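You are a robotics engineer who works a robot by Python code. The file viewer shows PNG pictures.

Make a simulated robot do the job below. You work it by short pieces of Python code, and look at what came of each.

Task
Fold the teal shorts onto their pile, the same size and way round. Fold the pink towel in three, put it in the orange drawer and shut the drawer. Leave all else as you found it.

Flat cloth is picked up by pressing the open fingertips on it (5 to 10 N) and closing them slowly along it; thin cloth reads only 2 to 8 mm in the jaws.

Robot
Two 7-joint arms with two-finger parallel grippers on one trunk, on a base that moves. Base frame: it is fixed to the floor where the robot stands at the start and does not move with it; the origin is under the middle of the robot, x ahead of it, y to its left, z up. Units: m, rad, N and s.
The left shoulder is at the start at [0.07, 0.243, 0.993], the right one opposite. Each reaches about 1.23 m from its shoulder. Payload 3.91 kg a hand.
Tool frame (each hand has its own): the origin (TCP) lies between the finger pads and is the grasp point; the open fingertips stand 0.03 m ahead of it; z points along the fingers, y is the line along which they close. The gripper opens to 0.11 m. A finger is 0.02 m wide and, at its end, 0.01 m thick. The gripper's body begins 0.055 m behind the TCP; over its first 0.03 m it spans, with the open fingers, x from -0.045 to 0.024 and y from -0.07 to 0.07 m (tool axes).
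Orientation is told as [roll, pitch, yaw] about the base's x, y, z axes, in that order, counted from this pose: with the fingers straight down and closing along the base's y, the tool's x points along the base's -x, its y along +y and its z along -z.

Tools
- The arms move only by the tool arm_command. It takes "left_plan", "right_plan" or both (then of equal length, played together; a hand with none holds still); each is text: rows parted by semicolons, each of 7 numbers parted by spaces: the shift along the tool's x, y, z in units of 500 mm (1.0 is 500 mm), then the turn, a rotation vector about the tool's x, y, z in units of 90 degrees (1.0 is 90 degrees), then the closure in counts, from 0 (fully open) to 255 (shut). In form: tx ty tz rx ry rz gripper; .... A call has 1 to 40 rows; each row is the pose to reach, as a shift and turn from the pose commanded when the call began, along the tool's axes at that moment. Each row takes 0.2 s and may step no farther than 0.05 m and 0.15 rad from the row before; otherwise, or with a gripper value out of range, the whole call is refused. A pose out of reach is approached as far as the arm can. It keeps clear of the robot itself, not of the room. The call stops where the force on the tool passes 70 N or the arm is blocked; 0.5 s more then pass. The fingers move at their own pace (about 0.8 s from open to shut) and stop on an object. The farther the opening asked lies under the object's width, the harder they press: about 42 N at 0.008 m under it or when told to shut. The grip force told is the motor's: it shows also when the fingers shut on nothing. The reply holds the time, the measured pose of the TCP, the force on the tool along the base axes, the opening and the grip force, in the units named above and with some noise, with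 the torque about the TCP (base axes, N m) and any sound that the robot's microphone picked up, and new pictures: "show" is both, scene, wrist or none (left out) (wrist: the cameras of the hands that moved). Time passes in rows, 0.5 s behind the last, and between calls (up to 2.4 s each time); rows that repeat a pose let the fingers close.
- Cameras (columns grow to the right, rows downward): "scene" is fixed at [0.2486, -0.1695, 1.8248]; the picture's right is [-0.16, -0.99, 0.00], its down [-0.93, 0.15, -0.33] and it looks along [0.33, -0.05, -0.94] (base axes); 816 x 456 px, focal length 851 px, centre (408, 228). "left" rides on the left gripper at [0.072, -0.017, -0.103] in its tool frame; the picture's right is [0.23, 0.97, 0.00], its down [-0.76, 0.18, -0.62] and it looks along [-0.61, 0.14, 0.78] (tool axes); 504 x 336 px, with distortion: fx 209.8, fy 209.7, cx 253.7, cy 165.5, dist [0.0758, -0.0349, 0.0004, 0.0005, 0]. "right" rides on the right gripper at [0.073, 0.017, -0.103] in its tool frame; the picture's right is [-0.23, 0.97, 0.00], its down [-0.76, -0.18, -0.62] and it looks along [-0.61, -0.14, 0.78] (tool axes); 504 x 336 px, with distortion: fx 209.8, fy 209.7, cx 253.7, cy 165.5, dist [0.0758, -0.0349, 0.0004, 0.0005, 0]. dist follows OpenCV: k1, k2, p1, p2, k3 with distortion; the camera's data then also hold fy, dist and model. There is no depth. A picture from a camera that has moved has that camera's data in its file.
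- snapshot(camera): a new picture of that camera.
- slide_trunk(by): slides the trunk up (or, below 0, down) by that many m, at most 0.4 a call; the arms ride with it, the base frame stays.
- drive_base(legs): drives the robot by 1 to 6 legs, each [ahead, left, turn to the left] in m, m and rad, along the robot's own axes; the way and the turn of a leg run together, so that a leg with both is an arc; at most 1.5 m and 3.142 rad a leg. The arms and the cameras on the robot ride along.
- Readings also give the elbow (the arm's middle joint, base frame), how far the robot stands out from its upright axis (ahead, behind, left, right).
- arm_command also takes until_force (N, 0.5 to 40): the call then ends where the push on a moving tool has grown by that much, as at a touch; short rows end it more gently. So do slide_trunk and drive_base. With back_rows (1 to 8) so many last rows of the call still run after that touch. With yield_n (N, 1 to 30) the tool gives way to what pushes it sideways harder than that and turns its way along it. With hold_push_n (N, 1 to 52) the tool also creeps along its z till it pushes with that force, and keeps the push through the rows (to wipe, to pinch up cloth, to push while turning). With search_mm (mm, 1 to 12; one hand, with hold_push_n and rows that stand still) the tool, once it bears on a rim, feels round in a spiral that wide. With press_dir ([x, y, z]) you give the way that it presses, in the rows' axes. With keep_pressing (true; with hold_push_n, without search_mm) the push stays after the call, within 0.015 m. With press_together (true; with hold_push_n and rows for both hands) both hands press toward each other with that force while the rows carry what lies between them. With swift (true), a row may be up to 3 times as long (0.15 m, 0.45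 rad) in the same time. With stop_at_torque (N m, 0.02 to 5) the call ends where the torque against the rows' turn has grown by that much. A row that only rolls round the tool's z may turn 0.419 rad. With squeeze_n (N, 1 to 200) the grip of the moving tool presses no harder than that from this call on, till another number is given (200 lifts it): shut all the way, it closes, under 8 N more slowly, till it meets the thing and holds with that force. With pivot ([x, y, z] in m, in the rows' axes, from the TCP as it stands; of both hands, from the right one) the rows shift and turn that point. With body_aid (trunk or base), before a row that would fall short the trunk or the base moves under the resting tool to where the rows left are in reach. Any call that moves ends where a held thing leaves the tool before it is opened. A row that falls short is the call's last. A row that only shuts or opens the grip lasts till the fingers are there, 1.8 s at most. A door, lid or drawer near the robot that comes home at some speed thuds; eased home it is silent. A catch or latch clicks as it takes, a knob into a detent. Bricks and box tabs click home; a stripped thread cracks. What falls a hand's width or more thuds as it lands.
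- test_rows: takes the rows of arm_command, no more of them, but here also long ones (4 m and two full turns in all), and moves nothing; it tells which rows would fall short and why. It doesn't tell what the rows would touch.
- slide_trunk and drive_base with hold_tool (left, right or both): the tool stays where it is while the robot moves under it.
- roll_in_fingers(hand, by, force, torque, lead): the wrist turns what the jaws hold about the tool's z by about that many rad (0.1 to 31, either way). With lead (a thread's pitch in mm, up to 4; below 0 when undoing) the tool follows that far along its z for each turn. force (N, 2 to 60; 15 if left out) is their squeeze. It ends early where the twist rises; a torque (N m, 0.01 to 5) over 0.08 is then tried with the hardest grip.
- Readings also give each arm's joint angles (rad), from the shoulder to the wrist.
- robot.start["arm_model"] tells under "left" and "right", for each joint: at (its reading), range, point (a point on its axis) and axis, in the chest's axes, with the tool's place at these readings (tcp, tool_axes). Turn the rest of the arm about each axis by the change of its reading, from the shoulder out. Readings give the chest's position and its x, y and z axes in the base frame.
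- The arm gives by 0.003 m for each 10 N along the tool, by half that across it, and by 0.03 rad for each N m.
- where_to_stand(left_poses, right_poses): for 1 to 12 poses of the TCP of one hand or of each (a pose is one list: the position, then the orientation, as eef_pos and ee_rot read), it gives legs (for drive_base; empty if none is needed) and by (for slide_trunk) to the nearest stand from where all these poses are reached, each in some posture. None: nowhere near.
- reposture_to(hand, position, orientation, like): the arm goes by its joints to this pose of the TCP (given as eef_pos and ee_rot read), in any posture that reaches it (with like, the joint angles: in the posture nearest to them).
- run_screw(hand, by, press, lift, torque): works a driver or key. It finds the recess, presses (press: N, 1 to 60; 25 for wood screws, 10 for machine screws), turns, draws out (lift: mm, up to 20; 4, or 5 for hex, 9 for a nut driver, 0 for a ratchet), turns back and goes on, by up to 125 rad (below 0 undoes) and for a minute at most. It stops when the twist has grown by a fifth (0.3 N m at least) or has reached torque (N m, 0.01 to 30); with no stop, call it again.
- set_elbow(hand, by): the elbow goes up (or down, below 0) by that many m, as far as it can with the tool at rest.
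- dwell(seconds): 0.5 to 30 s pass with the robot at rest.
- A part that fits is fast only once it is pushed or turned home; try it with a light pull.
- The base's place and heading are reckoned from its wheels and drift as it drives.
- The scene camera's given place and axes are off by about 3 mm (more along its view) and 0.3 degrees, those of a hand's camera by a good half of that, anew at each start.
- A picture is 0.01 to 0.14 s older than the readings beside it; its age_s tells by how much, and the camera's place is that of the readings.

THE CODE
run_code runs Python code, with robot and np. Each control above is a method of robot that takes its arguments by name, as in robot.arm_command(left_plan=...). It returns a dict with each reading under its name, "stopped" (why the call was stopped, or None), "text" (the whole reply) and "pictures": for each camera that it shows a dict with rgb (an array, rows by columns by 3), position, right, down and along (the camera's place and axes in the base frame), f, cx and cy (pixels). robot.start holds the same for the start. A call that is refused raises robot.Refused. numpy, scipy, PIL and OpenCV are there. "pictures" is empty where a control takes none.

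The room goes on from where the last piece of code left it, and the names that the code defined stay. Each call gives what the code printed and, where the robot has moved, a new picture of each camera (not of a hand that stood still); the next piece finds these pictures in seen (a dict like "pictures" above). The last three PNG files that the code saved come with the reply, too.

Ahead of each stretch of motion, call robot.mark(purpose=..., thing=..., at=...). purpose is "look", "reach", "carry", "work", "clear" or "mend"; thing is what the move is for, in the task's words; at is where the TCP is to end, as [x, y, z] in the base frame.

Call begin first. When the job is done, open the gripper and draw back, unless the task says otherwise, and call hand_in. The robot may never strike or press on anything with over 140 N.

Request:
begin()

```text
The code runs in /workdir/runs/start0.
time: 0.0
left_eef_pos: [0.6411, 0.0052, 0.8052]
left_ee_rot: [0.002, 0.0, 0.0]
left_contact_force: [0.0, 0.0, 0.0]
left_ft_torque: [0.0, 0.0, 0.0]
left_width: 0.1099
left_finger_force: 0.0
left_joint angles: [1.45, 0.557, -1.419, 2.039, 1.511, -1.693, 1.468]
left_elbow: [0.546, 0.497, 0.941]
right_eef_pos: [0.6859, -0.5664, 0.8057]
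right_ee_rot: [0.0, 0.002, 0.0]
right_contact_force: [0.0, 0.0, 0.0]
right_ft_torque: [0.0, 0.0, 0.0]
right_width: 0.1099
right_finger_force: 0.0
right_joint angles: [0.808, 1.251, -0.627, 1.847, -1.737, 1.822, -2.676]
right_elbow: [0.229, -0.749, 0.883]
trunk travel left (down, up): [-0.438, 0.502]
robot x, y, heading: [-0.0002, 0.0029, 0.003]
stands out: [0.75, 0.27, 0.58, 0.84]
chest position: [0.0086, -0.0031, 0.9923]
chest axes: [[1.0, 0.0002, -0.0086], [-0.0001, 1.0, 0.0031], [0.0086, -0.0031, 1.0]]
at 0 s; pictures: scene, right, left
```

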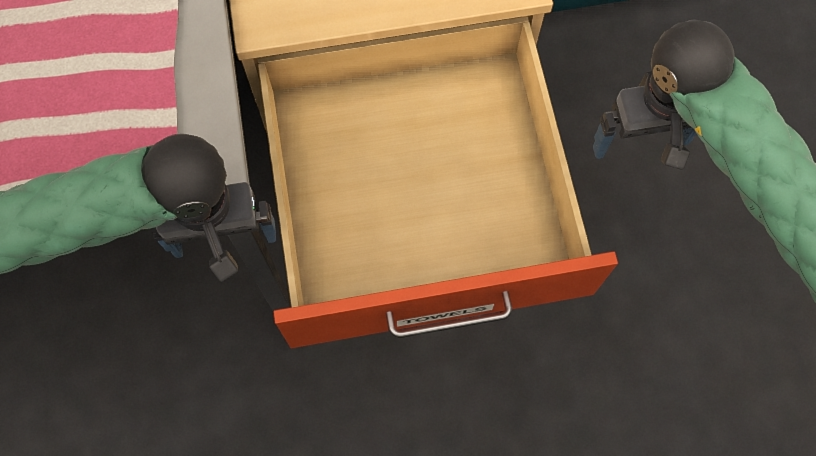

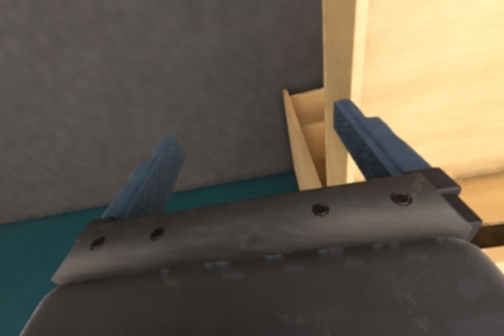

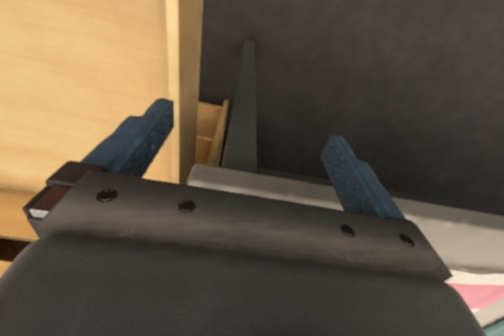

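```python
s=robot.start
for k,v in s.items():
    if k=='pictures':
        for c,p in v.items():
            print(c,{kk:(vv if kk!='rgb' else vv.shape) for kk,vv in p.items()})
    else: print(k,':',v)
print([m for m in dir(robot) if not m.startswith('_')])
import os; print(os.getcwd(), os.listdir('.'))
```

```text
stopped : None
text : time: 0.0
left_eef_pos: [0.6411, 0.0052, 0.8052]
left_ee_rot: [0.002, 0.0, 0.0]
left_contact_force: [0.0, 0.0, 0.0]
left_ft_torque: [0.0, 0.0, 0.0]
left_width: 0.1099
left_finger_force: 0.0
left_joint angles: [1.45, 0.557, -1.419, 2.039, 1.511, -1.693, 1.468]
left_elbow: [0.546, 0.497, 0.941]
right_eef_pos: [0.6859, -0.5664, 0.8057]
right_ee_rot: [0.0, 0.002, 0.0]
right_contact_force: [0.0, 0.0, 0.0]
right_ft_torque: [0.0, 0.0, 0.0]
right_width: 0.1099
right_finger_force: 0.0
right_joint angles: [0.808, 1.251, -0.627, 1.847, -1.737, 1.822, -2.676]
right_elbow: [0.229, -0.749, 0.883]
trunk travel left (down, up): [-0.438, 0.502]
robot x, y, heading: [-0.0002, 0.0029, 0.003]
stands out: [0.75, 0.27, 0.58, 0.84]
chest position: [0.0086, -0.0031, 0.9923]
chest axes: [[1.0, 0.0002, -0.0086], [-0.0001, 1.0, 0.0031], [0.0086, -0.0031, 1.0]]
time : 0.0
left_eef_pos : [0.6411, 0.0052, 0.8052]
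left_ee_rot : [0.002, 0.0, 0.0]
left_contact_force : [0.0, 0.0, 0.0]
left_ft_torque : [0.0, 0.0, 0.0]
left_width : 0.1099
left_finger_force : 0.0
left_joint angles : [1.45, 0.557, -1.419, 2.039, 1.511, -1.693, 1.468]
left_elbow : [0.546, 0.497, 0.941]
right_eef_pos : [0.6859, -0.5664, 0.8057]
right_ee_rot : [0.0, 0.002, 0.0]
right_contact_force : [0.0, 0.0, 0.0]
right_ft_torque : [0.0, 0.0, 0.0]
right_width : 0.1099
right_finger_force : 0.0
right_joint angles : [0.808, 1.251, -0.627, 1.847, -1.737, 1.822, -2.676]
right_elbow : [0.229, -0.749, 0.883]
trunk travel left (down, up) : [-0.438, 0.502]
robot x, y, heading : [-0.0002, 0.0029, 0.003]
stands out : [0.75, 0.27, 0.58, 0.84]
chest position : [0.0086, -0.0031, 0.9923]
chest axes : [[1.0, 0.0002, -0.0086], [-0.0001, 1.0, 0.0031], [0.0086, -0.0031, 1.0]]
scene {'position': array([ 0.2486, -0.1695,  1.8248]), 'right': array([-0.1625, -0.9867,  0.    ]), 'down': array([-0.9301,  0.1531, -0.334 ]), 'along': array([ 0.3295, -0.0543, -0.9426]), 'f': 850.9, 'cx': 408.0, 'cy': 228.0, 'age_s': 0.066, 'rgb': (456, 816, 3)}
right {'position': array([ 0.6132, -0.5489,  0.9087]), 'right': array([0.227 , 0.9739, 0.0015]), 'down': array([ 0.7623, -0.1787,  0.6221]), 'along': array([ 0.606, -0.14 , -0.783]), 'f': 209.8, 'cx': 253.7, 'cy': 165.5, 'fy': 209.7, 'dist': array([ 0.0758, -0.0349,  0.0004,  0.0005,  0.    ]), 'model': 'radial', 'age_s': 0.017, 'rgb': (336, 504, 3)}
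left {'position': array([ 0.5687, -0.0121,  0.9092]), 'right': array([-0.2267,  0.9739,  0.0029]), 'down': array([0.762 , 0.1755, 0.6234]), 'along': array([ 0.6067,  0.1436, -0.7818]), 'f': 209.8, 'cx': 253.7, 'cy': 165.5, 'fy': 209.7, 'dist': array([ 0.0758, -0.0349,  0.0004,  0.0005,  0.    ]), 'model': 'radial', 'age_s': 0.027, 'rgb': (336, 504, 3)}
arm_model : {'left': {'at': [1.45072, 0.55711, -1.41895, 2.03767, 1.51093, -1.69279, 1.46817], 'range': [[-1.15192, 2.96706], [-0.40143, 2.56563], [-2.56563, 2.56563], [0.03491, 2.51327], [-2.86234, 2.86234], [-2.00713, 2.00713], [-3.00197, 3.00197]], 'point': [[0.0614, 0.159, 0.0008], [0.0614, 0.2456, 0.0005], [0.1983, 0.3313, -0.0151], [0.5375, 0.5002, -0.0479], [0.5903, 0.3461, -0.029], [0.6239, 0.0111, 0.0144], [0.6248, 0.0108, -0.0406]], 'axis': [[0.0, -1.0, 0.0031], [0.1111, 0.0031, 0.9938], [-0.8436, -0.5284, 0.096], [-0.0303, -0.1315, -0.9908], [-0.099, 0.9868, -0.128], [-0.9947, -0.1019, -0.0164], [-0.0169, 0.0047, 0.9998]], 'slides': [False, False, False, False, False, False, False], 'tcp': [0.6271, 0.0102, -0.1756], 'tool_axes': [[-0.9999, 0.0005, -0.0169], [0.0006, 1.0, -0.0047], [0.0169, -0.0047, -0.9998]]}, 'right': {'at': [0.80826, 1.2514, -0.62588, 1.84726, -1.73608, 1.8216, -2.67542], 'range': [[-1.15192, 2.96706], [-0.40143, 2.56563], [-2.56563, 2.56563], [0.03491, 2.51327], [-2.86234, 2.86234], [-2.00713, 2.00713], [-3.00197, 3.00197]], 'point': [[0.0614, -0.1528, 0.0017], [0.0614, -0.2394, 0.002], [0.0985, -0.3936, -0.0324], [0.2208, -0.7464, -0.1048], [0.3763, -0.7086, -0.0688], [0.6687, -0.5603, 0.0192], [0.6696, -0.5607, -0.0357]], 'axis': [[0.0, -1.0, 0.0031], [-0.6845, -0.0022, -0.729], [0.2289, -0.9501, -0.212], [-0.16, -0.2515, 0.9545], [0.8613, 0.4369, 0.2595], [-0.4494, 0.8933, -0.0124], [0.016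, -0.0058, -0.9999]], 'slides': [False, False, False, False, False, False, False], 'tcp': [0.6717, -0.5614, -0.1707], 'tool_axes': [[-0.9999, -0.0001, -0.016], [0.0, 1.0, -0.0058], [0.016, -0.0058, -0.9999]]}}
['Refused', 'start']
/workdir/runs/start0 ['now.json', '.link', '.new', '.mark', '.shown', 'printed.txt', 'pics']
at 0 s; pictures: none, as the robot has not moved
```

```python
import numpy as np, cv2
from PIL import Image
from scipy.spatial.transform import Rotation as R
np.set_printoptions(precision=4, suppress=True)
def ray(p,u,v):
    if 'dist' in p and p.get('dist') is not None:
        K=np.array([[p['f'],0,p['cx']],[0,p.get('fy',p['f']),p['cy']],[0,0,1.]])
        x,y=cv2.undistortPoints(np.array([[[u,v]]],float),K,np.array(p['dist'],float))[0,0]
    else:
        x=(u-p['cx'])/p['f']; y=(v-p['cy'])/p['f']
    return np.array(p['along'])+x*np.array(p['right'])+y*np.array(p['down'])
def onz(p,u,v,z):
    d=ray(p,u,v); o=np.array(p['position']); return o+d*(z-o[2])/d[2]
def proj(p,P):
    P=np.atleast_2d(np.array(P,float))-np.array(p['position'])
    c=np.stack([P@p['right'],P@p['down'],P@p['along']],1)
    x=c[:,0]/c[:,2]; y=c[:,1]/c[:,2]
    if 'dist' in p and p.get('dist') is not None:
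        k1,k2,p1,p2,k3=p['dist']; r2=x*x+y*y; s=1+k1*r2+k2*r2**2+k3*r2**3
        x,y=x*s+2*p1*x*y+p2*(r2+2*x*x), y*s+p1*(r2+2*y*y)+2*p2*x*y
    return np.stack([p['cx']+p['f']*x,p['cy']+p.get('fy',p['f'])*y],1)
def tri(obs):
    A=np.zeros((3,3));b=np.zeros(3)
    for p,u,v in obs:
        d=ray(p,u,v); d/=np.linalg.norm(d); M=np.eye(3)-np.outer(d,d); A+=M; b+=M@np.array(p['position'])
    X=np.linalg.solve(A,b)
    return X,[ (proj(p,X)[0]-[u,v]).round(1).tolist() for p,u,v in obs]
def save(p,name,scale=2,box=None):
    im=p['rgb'] if isinstance(p,dict) else p
    if box: im=im[box[1]:box[3],box[0]:box[2]]
    im=cv2.resize(np.ascontiguousarray(im),None,fx=scale,fy=scale,interpolation=cv2.INTER_CUBIC)
    Image.fromarray(im).save(name)
P0=robot.start['pictures']
save(P0['scene'],'s0.png',2); save(P0['left'],'l0.png',3); save(P0['right'],'r0.png',3)
print(os.listdir('pics'))
for z in (0.6,0.65,0.7,0.75,0.8):
    print(z,[onz(P0['scene'],u,v,z).round(3) for u,v in [(275,311),(616,253),(260,62),(530,18),(224,0),(254,215),(178,0),(177,130)]])
```

```text
['001_scene.png', '001_right.png', '000_scene.png', '000_left.json', '001_right.json', '000_left.png', '000_scene.json', '000_right.png', '001_left.png', '001_left.json', '001_scene.json', '000_right.json']
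0.6 [array([ 0.58 , -0.025,  0.6  ]), array([ 0.586, -0.544,  0.6  ]), array([ 1.001, -0.047,  0.6  ]), array([ 1.011, -0.502,  0.6  ]), array([ 1.13, -0.  ,  0.6 ]), array([ 0.736, -0.01 ,  0.6  ]), array([1.143, 0.077, 0.6  ]), array([0.9  , 0.096, 0.6  ])]
0.65 [array([ 0.567, -0.031,  0.65 ]), array([ 0.572, -0.528,  0.65 ]), array([ 0.971, -0.052,  0.65 ]), array([ 0.98 , -0.488,  0.65 ]), array([ 1.094, -0.007,  0.65 ]), array([ 0.716, -0.017,  0.65 ]), array([1.106, 0.067, 0.65 ]), array([0.873, 0.085, 0.65 ])]
0.7 [array([ 0.553, -0.037,  0.7  ]), array([ 0.559, -0.513,  0.7  ]), array([ 0.94 , -0.057,  0.7  ]), array([ 0.949, -0.475,  0.7  ]), array([ 1.058, -0.014,  0.7  ]), array([ 0.696, -0.023,  0.7  ]), array([1.07 , 0.056, 0.7  ]), array([0.847, 0.074, 0.7  ])]
0.75 [array([ 0.54 , -0.043,  0.75 ]), array([ 0.545, -0.498,  0.75 ]), array([ 0.909, -0.062,  0.75 ]), array([ 0.918, -0.461,  0.75 ]), array([ 1.022, -0.021,  0.75 ]), array([ 0.676, -0.03 ,  0.75 ]), array([1.033, 0.046, 0.75 ]), array([0.82 , 0.063, 0.75 ])]
0.8 [array([ 0.526, -0.049,  0.8  ]), array([ 0.531, -0.483,  0.8  ]), array([ 0.878, -0.067,  0.8  ]), array([ 0.887, -0.448,  0.8  ]), array([ 0.986, -0.028,  0.8  ]), array([ 0.656, -0.036,  0.8  ]), array([0.997, 0.036, 0.8  ]), array([0.793, 0.053, 0.8  ])]
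at 0 s; pictures: s0.png, l0.png, r0.png
```

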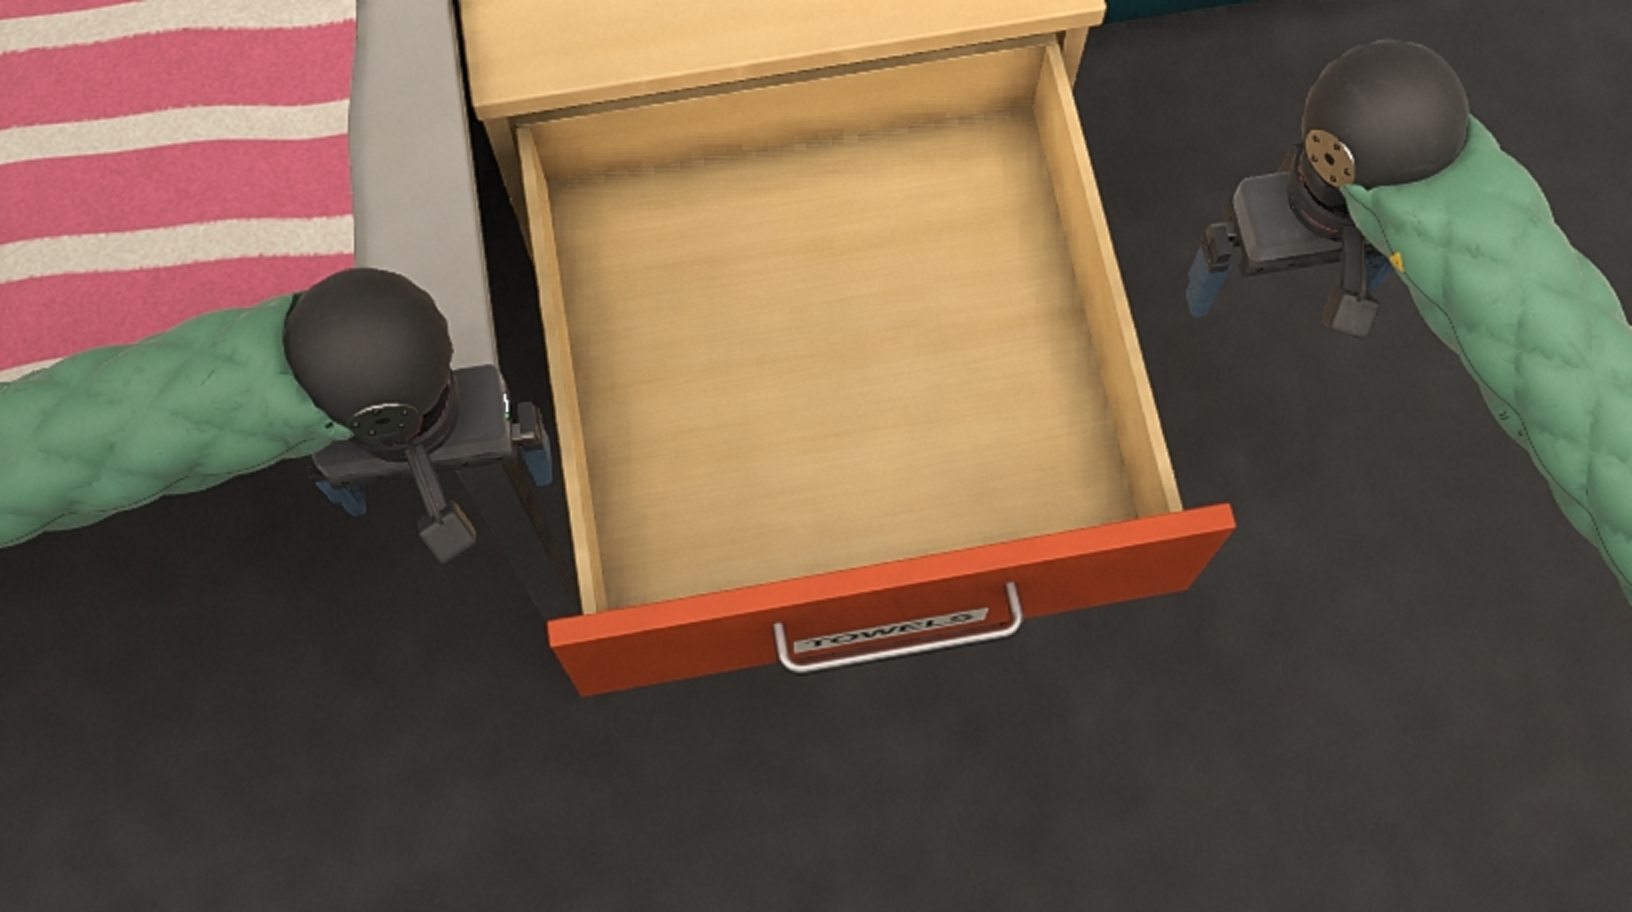

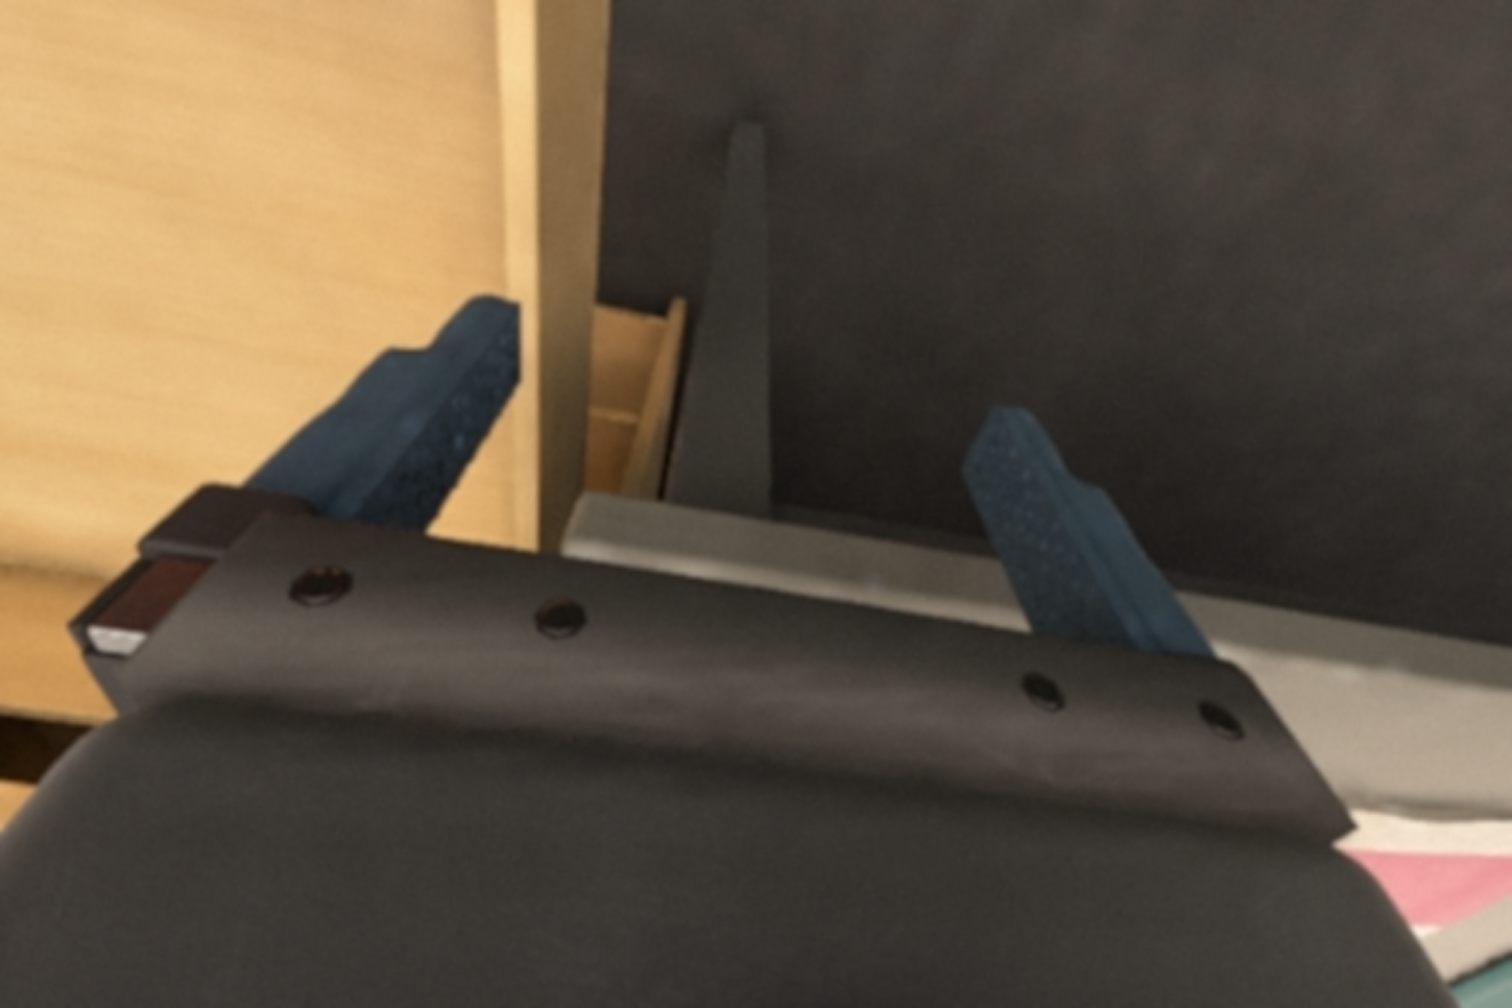

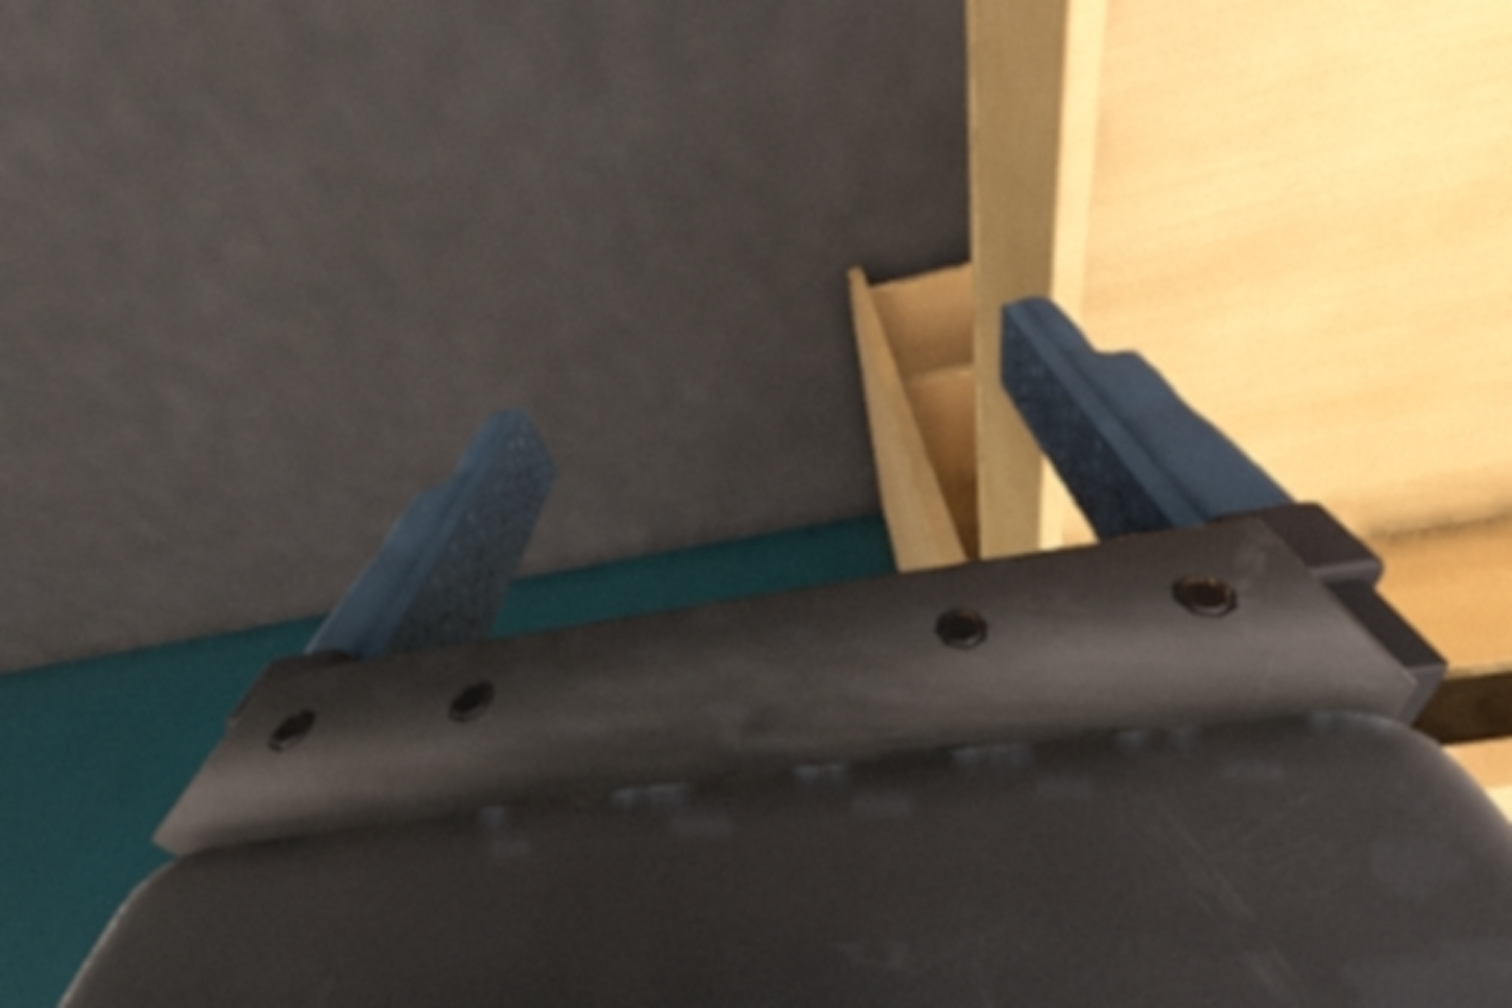

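```python
S,L,Rr=P0['scene'],P0['left'],P0['right']
def plane(p,a,b):
    n=np.cross(ray(p,*a),ray(p,*b)); n/=np.linalg.norm(n); return n,np.array(p['position'])
def hit(p,u,v,pl):
    n,o=pl; d=ray(p,u,v); c=np.array(p['position']); return c+d*((o-c)@n)/(d@n)
pl=plane(S,(226,10),(248,180))
print('table corner top',hit(L,188,182,pl),' bottom',hit(L,194,165,pl))
# drawer left side top outer edge
pl=plane(S,(259,66),(291,305))
for uv in [(178,10),(179,100),(179,170)]: print('drawer left',hit(L,*uv,pl))
pl=plane(S,(529,20),(590,254))
for uv in [(356,10),(351,90),(347,170)]: print('drawer right',hit(Rr,*uv,pl))
print('floor pts',onz(L,248,42,0),onz(L,226,100,0),onz(Rr,285,90,0),onz(Rr,0,224,0),onz(Rr,290,172,0),onz(S,552,10,0))
for z in (0.7,0.72,0.75):
    print(z,[onz(L,u,v,z).round(3) for u,v in [(188,182),(500,227),(455,272),(500,273),(500,325),(485,332)]])
```

```text
table corner top [ 0.6789 -0.0339  0.7994]  bottom [ 0.6721 -0.0326  0.788 ]
drawer left [ 0.5898 -0.0611  0.7222]
drawer left [ 0.6552 -0.0604  0.7225]
drawer left [ 0.7385 -0.0596  0.7233]
drawer right [ 0.641  -0.4749  0.7049]
drawer right [ 0.7031 -0.4744  0.7042]
drawer right [ 0.8056 -0.4733  0.7036]
floor pts [0.7066 0.0008 0.    ] [ 0.9417 -0.0479  0.    ] [ 0.9459 -0.4879  0.    ] [ 1.4162 -2.4993  0.    ] [ 1.4091 -0.5221 -0.    ] [ 1.399  -0.7242  0.    ]
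0.7 [array([ 0.779, -0.054,  0.7  ]), array([0.765, 0.436, 0.7  ]), array([0.907, 0.483, 0.7  ]), array([0.892, 0.581, 0.7  ]), array([1.176, 0.914, 0.7  ]), array([1.238, 0.918, 0.7  ])]
0.72 [array([ 0.759, -0.05 ,  0.72 ]), array([0.746, 0.393, 0.72 ]), array([0.875, 0.435, 0.72 ]), array([0.861, 0.524, 0.72 ]), array([1.118, 0.825, 0.72 ]), array([1.174, 0.829, 0.72 ])]
0.75 [array([ 0.728, -0.044,  0.75 ]), array([0.718, 0.329, 0.75 ]), array([0.826, 0.364, 0.75 ]), array([0.815, 0.439, 0.75 ]), array([1.031, 0.693, 0.75 ]), array([1.078, 0.696, 0.75 ])]
at 0 s; pictures: none, as the robot has not moved
```

```python
for uv in [(250,0),(400,0),(503,0),(503,100),(503,200)]: print(uv,onz(L,*uv,0))
for uv in [(0,455),(408,455),(815,455),(0,280)]: print(uv,onz(S,*uv,0))
save(L,'l0c.png',6,(400,200,504,336))
print(open('now.json').read()[:1500])
print(open('pics/001_scene.json').read())
```

```text
(250, 0) [ 0.5886 -0.0176 -0.    ]
(400, 0) [ 0.4794  0.4686 -0.    ]
(503, 0) [0.3871 0.8131 0.    ]
(503, 100) [0.6797 1.121  0.    ]
(503, 200) [ 1.1943  1.7028 -0.    ]
(0, 455) [0.5303 0.6435 0.    ]
(408, 455) [ 0.3925 -0.1933  0.    ]
(815, 455) [ 0.255  -1.0281  0.    ]
(0, 280) [0.9129 0.6418 0.    ]
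{"scene": "pics/001_scene", "right": "pics/001_right", "left": "pics/001_left"}
{"position": [0.2486, -0.1695, 1.8248], "right": [-0.1625, -0.9867, 0.0], "down": [-0.9301, 0.1531, -0.334], "along": [0.3295, -0.0543, -0.9426], "f": 850.9, "cx": 408.0, "cy": 228.0, "age_s": 0.066}
at 0 s; pictures: l0c.png
```

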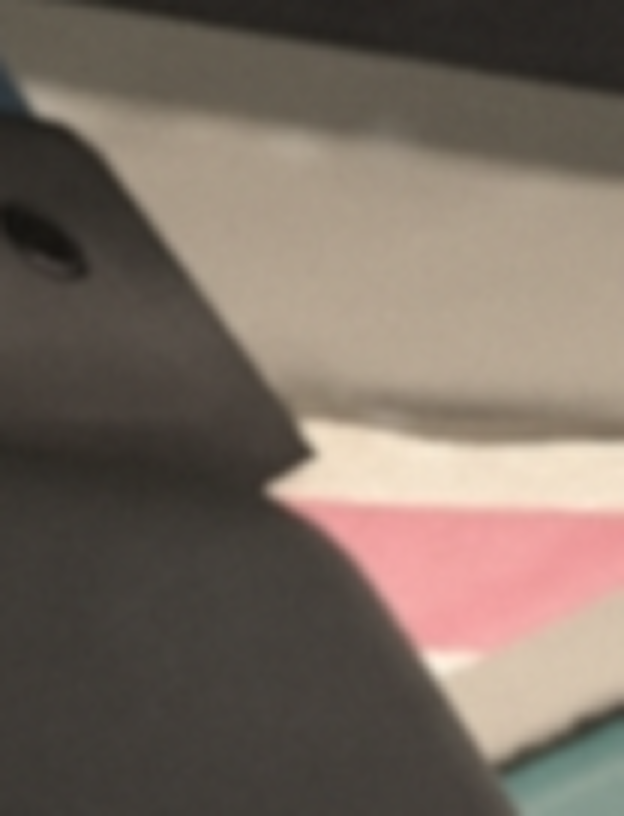

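```python
robot.mark(purpose="reach", thing="teal shorts", at=[0.64,0.0,1.15])
r=robot.slide_trunk(by=0.35)
print(r['text'])
```

```text
time: 4.8
left_eef_pos: [0.6422, 0.0048, 1.1542]
left_ee_rot: [0.003, 0.002, 0.0]
left_contact_force: [-0.2, -0.1, 0.1]
left_ft_torque: [0.01, -0.02, -0.01]
left_width: 0.1099
left_finger_force: 0.2
left_joint angles: [1.45, 0.559, -1.419, 2.044, 1.511, -1.693, 1.471]
left_elbow: [0.545, 0.498, 1.291]
right_eef_pos: [0.6871, -0.5664, 1.1549]
right_ee_rot: [0.002, 0.003, 0.0]
right_contact_force: [0.1, 0.2, 0.0]
right_ft_torque: [-0.02, 0.01, -0.01]
right_width: 0.1099
right_finger_force: 0.0
right_joint angles: [0.806, 1.255, -0.625, 1.854, -1.731, 1.82, -2.672]
right_elbow: [0.227, -0.75, 1.234]
trunk travel left (down, up): [-0.788, 0.152]
robot x, y, heading: [-0.0002, 0.0029, 0.003]
stands out: [0.75, 0.27, 0.58, 0.84]
chest position: [0.0121, -0.0043, 1.3419]
chest axes: [[1.0, 0.0002, -0.009], [-0.0001, 1.0, 0.0032], [0.009, -0.0032, 1.0]]
at 5 s; pictures: scene, right, left
```

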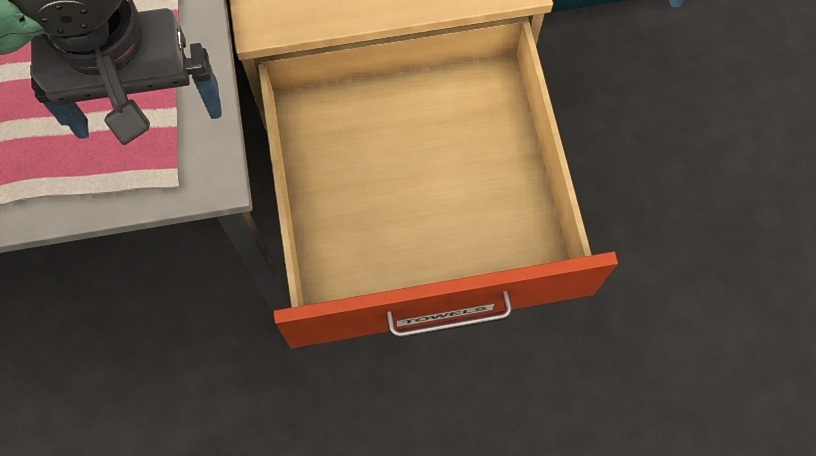

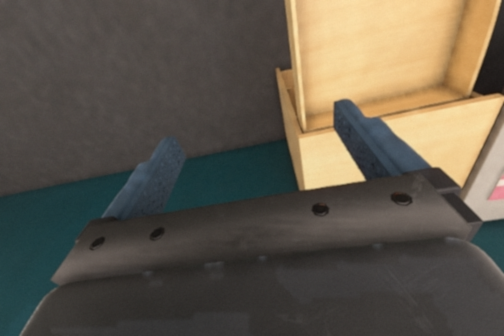

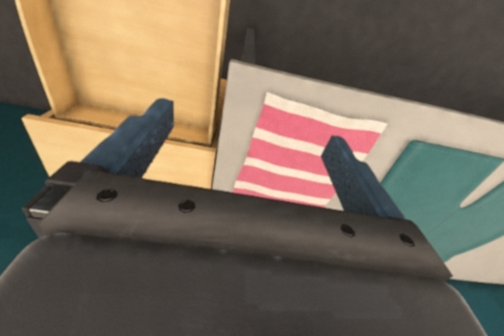

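```python
P1=dict(seen)
save(P1['left'],'l1.png',3); save(P1['scene'],'s1.png',2)
print(P1['scene']['position'],P1['left']['position'])
print('corner',tri([(P1['scene'],251,206),(P1['left'],230,62),(L,188,182)]))
print('towel corner',tri([(P1['scene'],178,186),(P1['left'],267,92)]))
for z in (0.75,):
    print(z,[onz(P1['left'],u,v,z).round(3) for u,v in [(230,62),(503,123),(267,92),(387,123),(411,140),(503,158),(461,205),(450,257),(503,235),(503,283),(452,279)]])
```

```text
[ 0.2486 -0.1695  1.8248] [ 0.5698 -0.0126  1.2581]
corner (array([ 0.6754, -0.0333,  0.8005]), [[-0.8, -4.3], [0.3, -2.4], [0.6, -2.4]])
towel corner (array([0.7273, 0.0607, 0.7715]), [[2.0, -1.5], [1.4, -0.5]])
0.75 [array([ 0.692, -0.035,  0.75 ]), array([0.682, 0.678, 0.75 ]), array([0.736, 0.061, 0.75 ]), array([0.747, 0.389, 0.75 ]), array([0.779, 0.483, 0.75 ]), array([0.774, 0.782, 0.75 ]), array([0.973, 0.827, 0.75 ]), array([1.278, 1.058, 0.75 ]), array([1.087, 1.14 , 0.75 ]), array([1.446, 1.557, 0.75 ]), array([1.458, 1.235, 0.75 ])]
at 5 s; pictures: l1.png, s1.png
```

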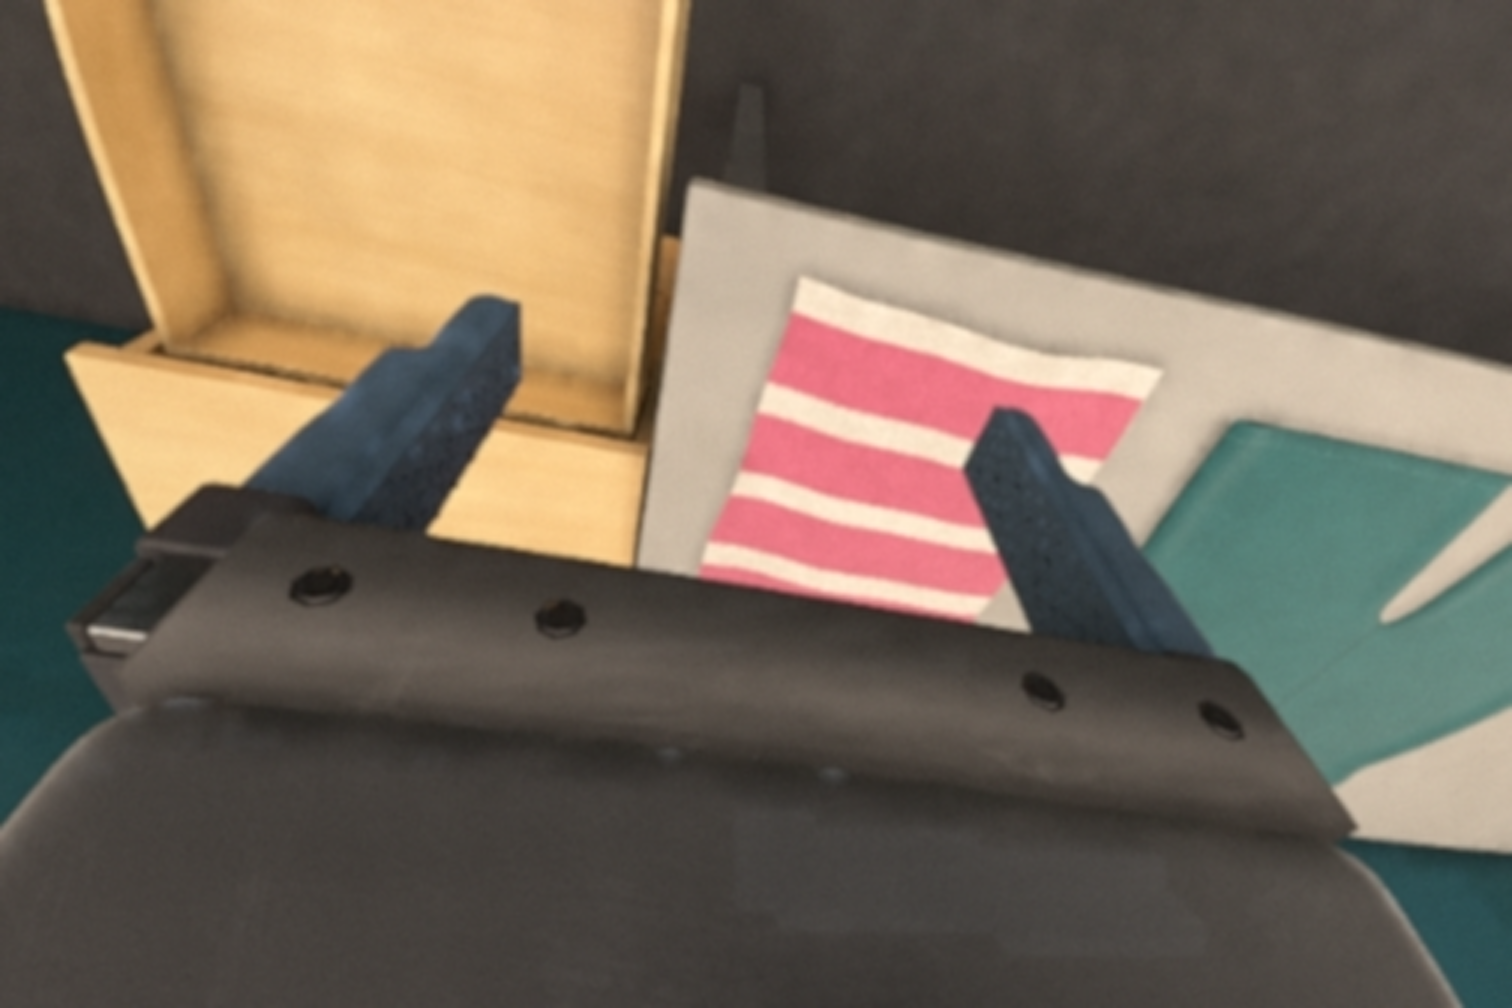

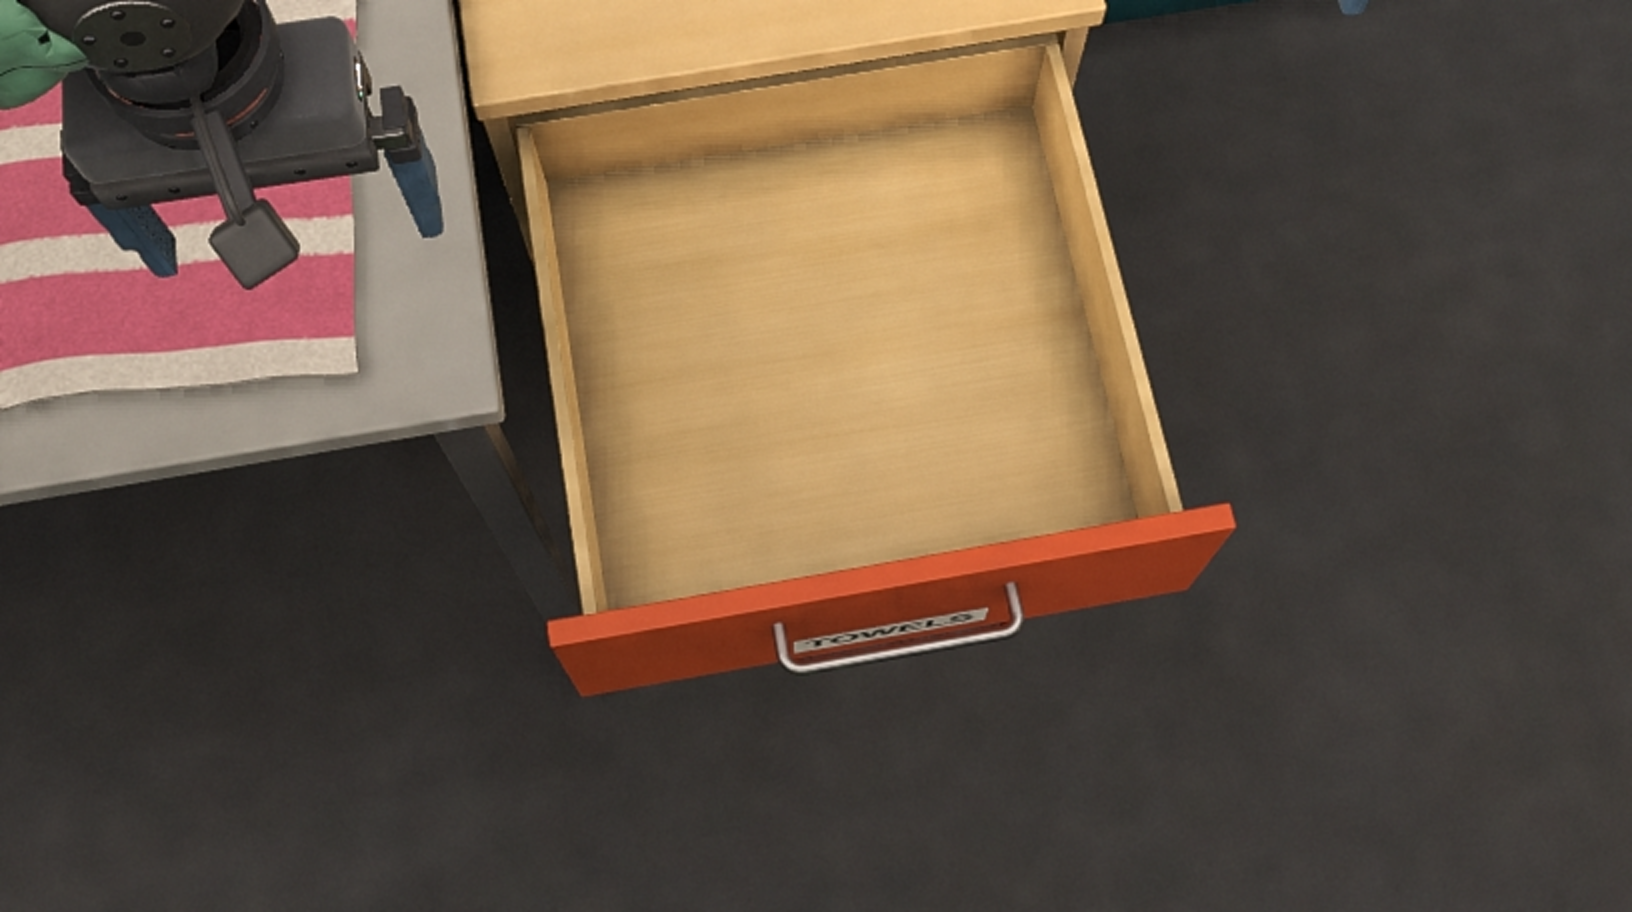

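```python
robot.mark(purpose="reach", thing="teal shorts", at=[0.94,1.05,1.15])
r=robot.drive_base(legs=[[0.30,1.05,0]])
print(r['text'])
```

```text
time: 10.2
left_eef_pos: [0.9332, 1.0551, 1.1552]
left_ee_rot: [0.002, 0.002, -0.01]
left_contact_force: [-0.1, 0.1, -0.1]
left_ft_torque: [0.0, -0.01, -0.01]
left_width: 0.1099
left_finger_force: 0.1
left_joint angles: [1.452, 0.555, -1.419, 2.044, 1.513, -1.695, 1.477]
left_elbow: [0.843, 1.547, 1.291]
right_eef_pos: [0.9725, 0.4831, 1.156]
right_ee_rot: [0.0, 0.002, -0.009]
right_contact_force: [0.5, 0.4, -0.4]
right_ft_torque: [-0.04, 0.06, 0.0]
right_width: 0.1099
right_finger_force: 0.1
right_joint angles: [0.803, 1.258, -0.623, 1.854, -1.73, 1.817, -2.676]
right_elbow: [0.509, 0.303, 1.235]
trunk travel left (down, up): [-0.788, 0.152]
robot x, y, heading: [0.292, 1.0533, -0.012]
stands out: [0.75, 0.27, 0.58, 0.84]
chest position: [0.3041, 1.0541, 1.342]
chest axes: [[0.9999, -0.0097, -0.0091], [0.0098, 1.0, 0.0012], [0.0091, -0.0012, 1.0]]
at 10 s; pictures: scene, right, left
```

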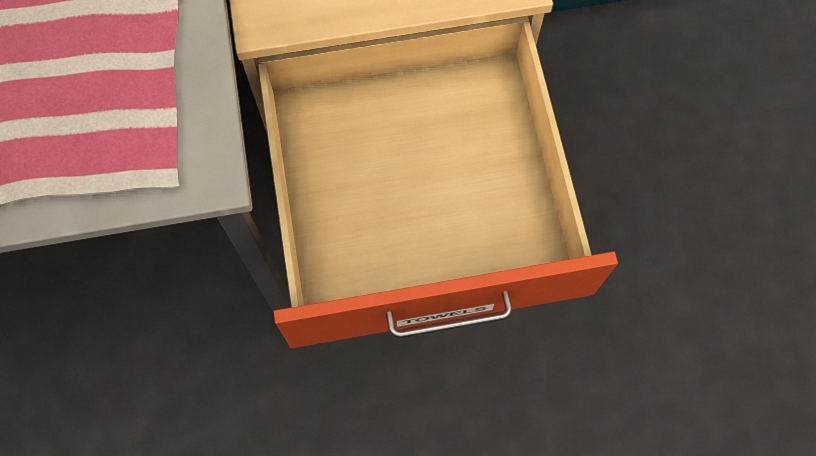

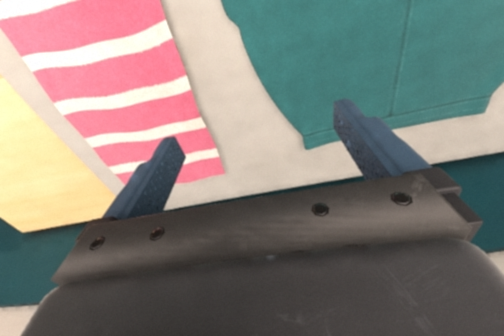

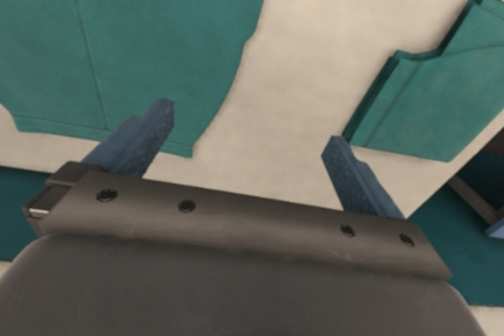

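```python
P2=dict(seen)
def top(p,z,xr=(0.6,1.5),yr=(-0.1,1.8),res=0.0015,grid=True,mask=True):
    xs=np.arange(xr[1],xr[0],-res); ys=np.arange(yr[1],yr[0],-res)
    X,Y=np.meshgrid(xs,ys,indexing='ij')
    Pn=np.stack([X.ravel(),Y.ravel(),np.full(X.size,z)],1)
    c=(Pn-p['position']); dz=c@p['along']; r2=((c@p['right'])**2+(c@p['down'])**2)/dz**2
    uv=proj(p,Pn); uv[(dz<0.02)|(r2>2.3)]=-10
    uv=uv.reshape(*X.shape,2).astype(np.float32)
    im=cv2.remap(np.ascontiguousarray(p['rgb']),uv[...,0],uv[...,1],cv2.INTER_CUBIC)
    if grid: im=addgrid(im,xr,yr,res)
    return im
def addgrid(im,xr,yr,res,step=0.1):
    im=im.copy(); ov=im.copy()
    for x in np.arange(np.ceil(xr[0]/step)*step,xr[1],step):
        v=int(round((xr[1]-x)/res)); cv2.line(ov,(0,v),(im.shape[1],v),(255,255,0),1)
    for y in np.arange(np.ceil(yr[0]/step)*step,yr[1],step):
        u=int(round((yr[1]-y)/res)); cv2.line(ov,(u,0),(u,im.shape[0]),(255,255,0),1)
    im=cv2.addWeighted(im,0.7,ov,0.3,0)
    for x in np.arange(np.ceil(xr[0]/step)*step,xr[1],step):
        v=int(round((xr[1]-x)/res)); cv2.putText(im,'%.2f'%x,(2,v-2),cv2.FONT_HERSHEY_SIMPLEX,0.4,(255,0,0),1)
    for y in np.arange(np.ceil(yr[0]/step)*step,yr[1],step):
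        u=int(round((yr[1]-y)/res)); cv2.putText(im,'%.2f'%y,(u+2,12),cv2.FONT_HERSHEY_SIMPLEX,0.4,(255,0,0),1)
    return im
a=top(P2['left'],0.78); b=top(P2['right'],0.78); c=top(P1['left'],0.78)
Image.fromarray(np.vstack([a,b])).save('t2.png'); Image.fromarray(c).save('t1.png')
save(P2['left'],'l2.png',3)
print('waist L',tri([(P2['left'],192,157),(P2['right'],488,113)]))
print('waist R',tri([(P2['left'],16,130),(P2['right'],305,149)]))
```

```text
waist L (array([1.2208, 0.9523, 0.8098]), [[-0.2, 1.3], [-0.3, -1.5]])
waist R (array([1.2232, 0.5576, 0.8122]), [[0.0, 0.0], [0.0, -0.1]])
at 10 s; pictures: t2.png, t1.png, l2.png
```

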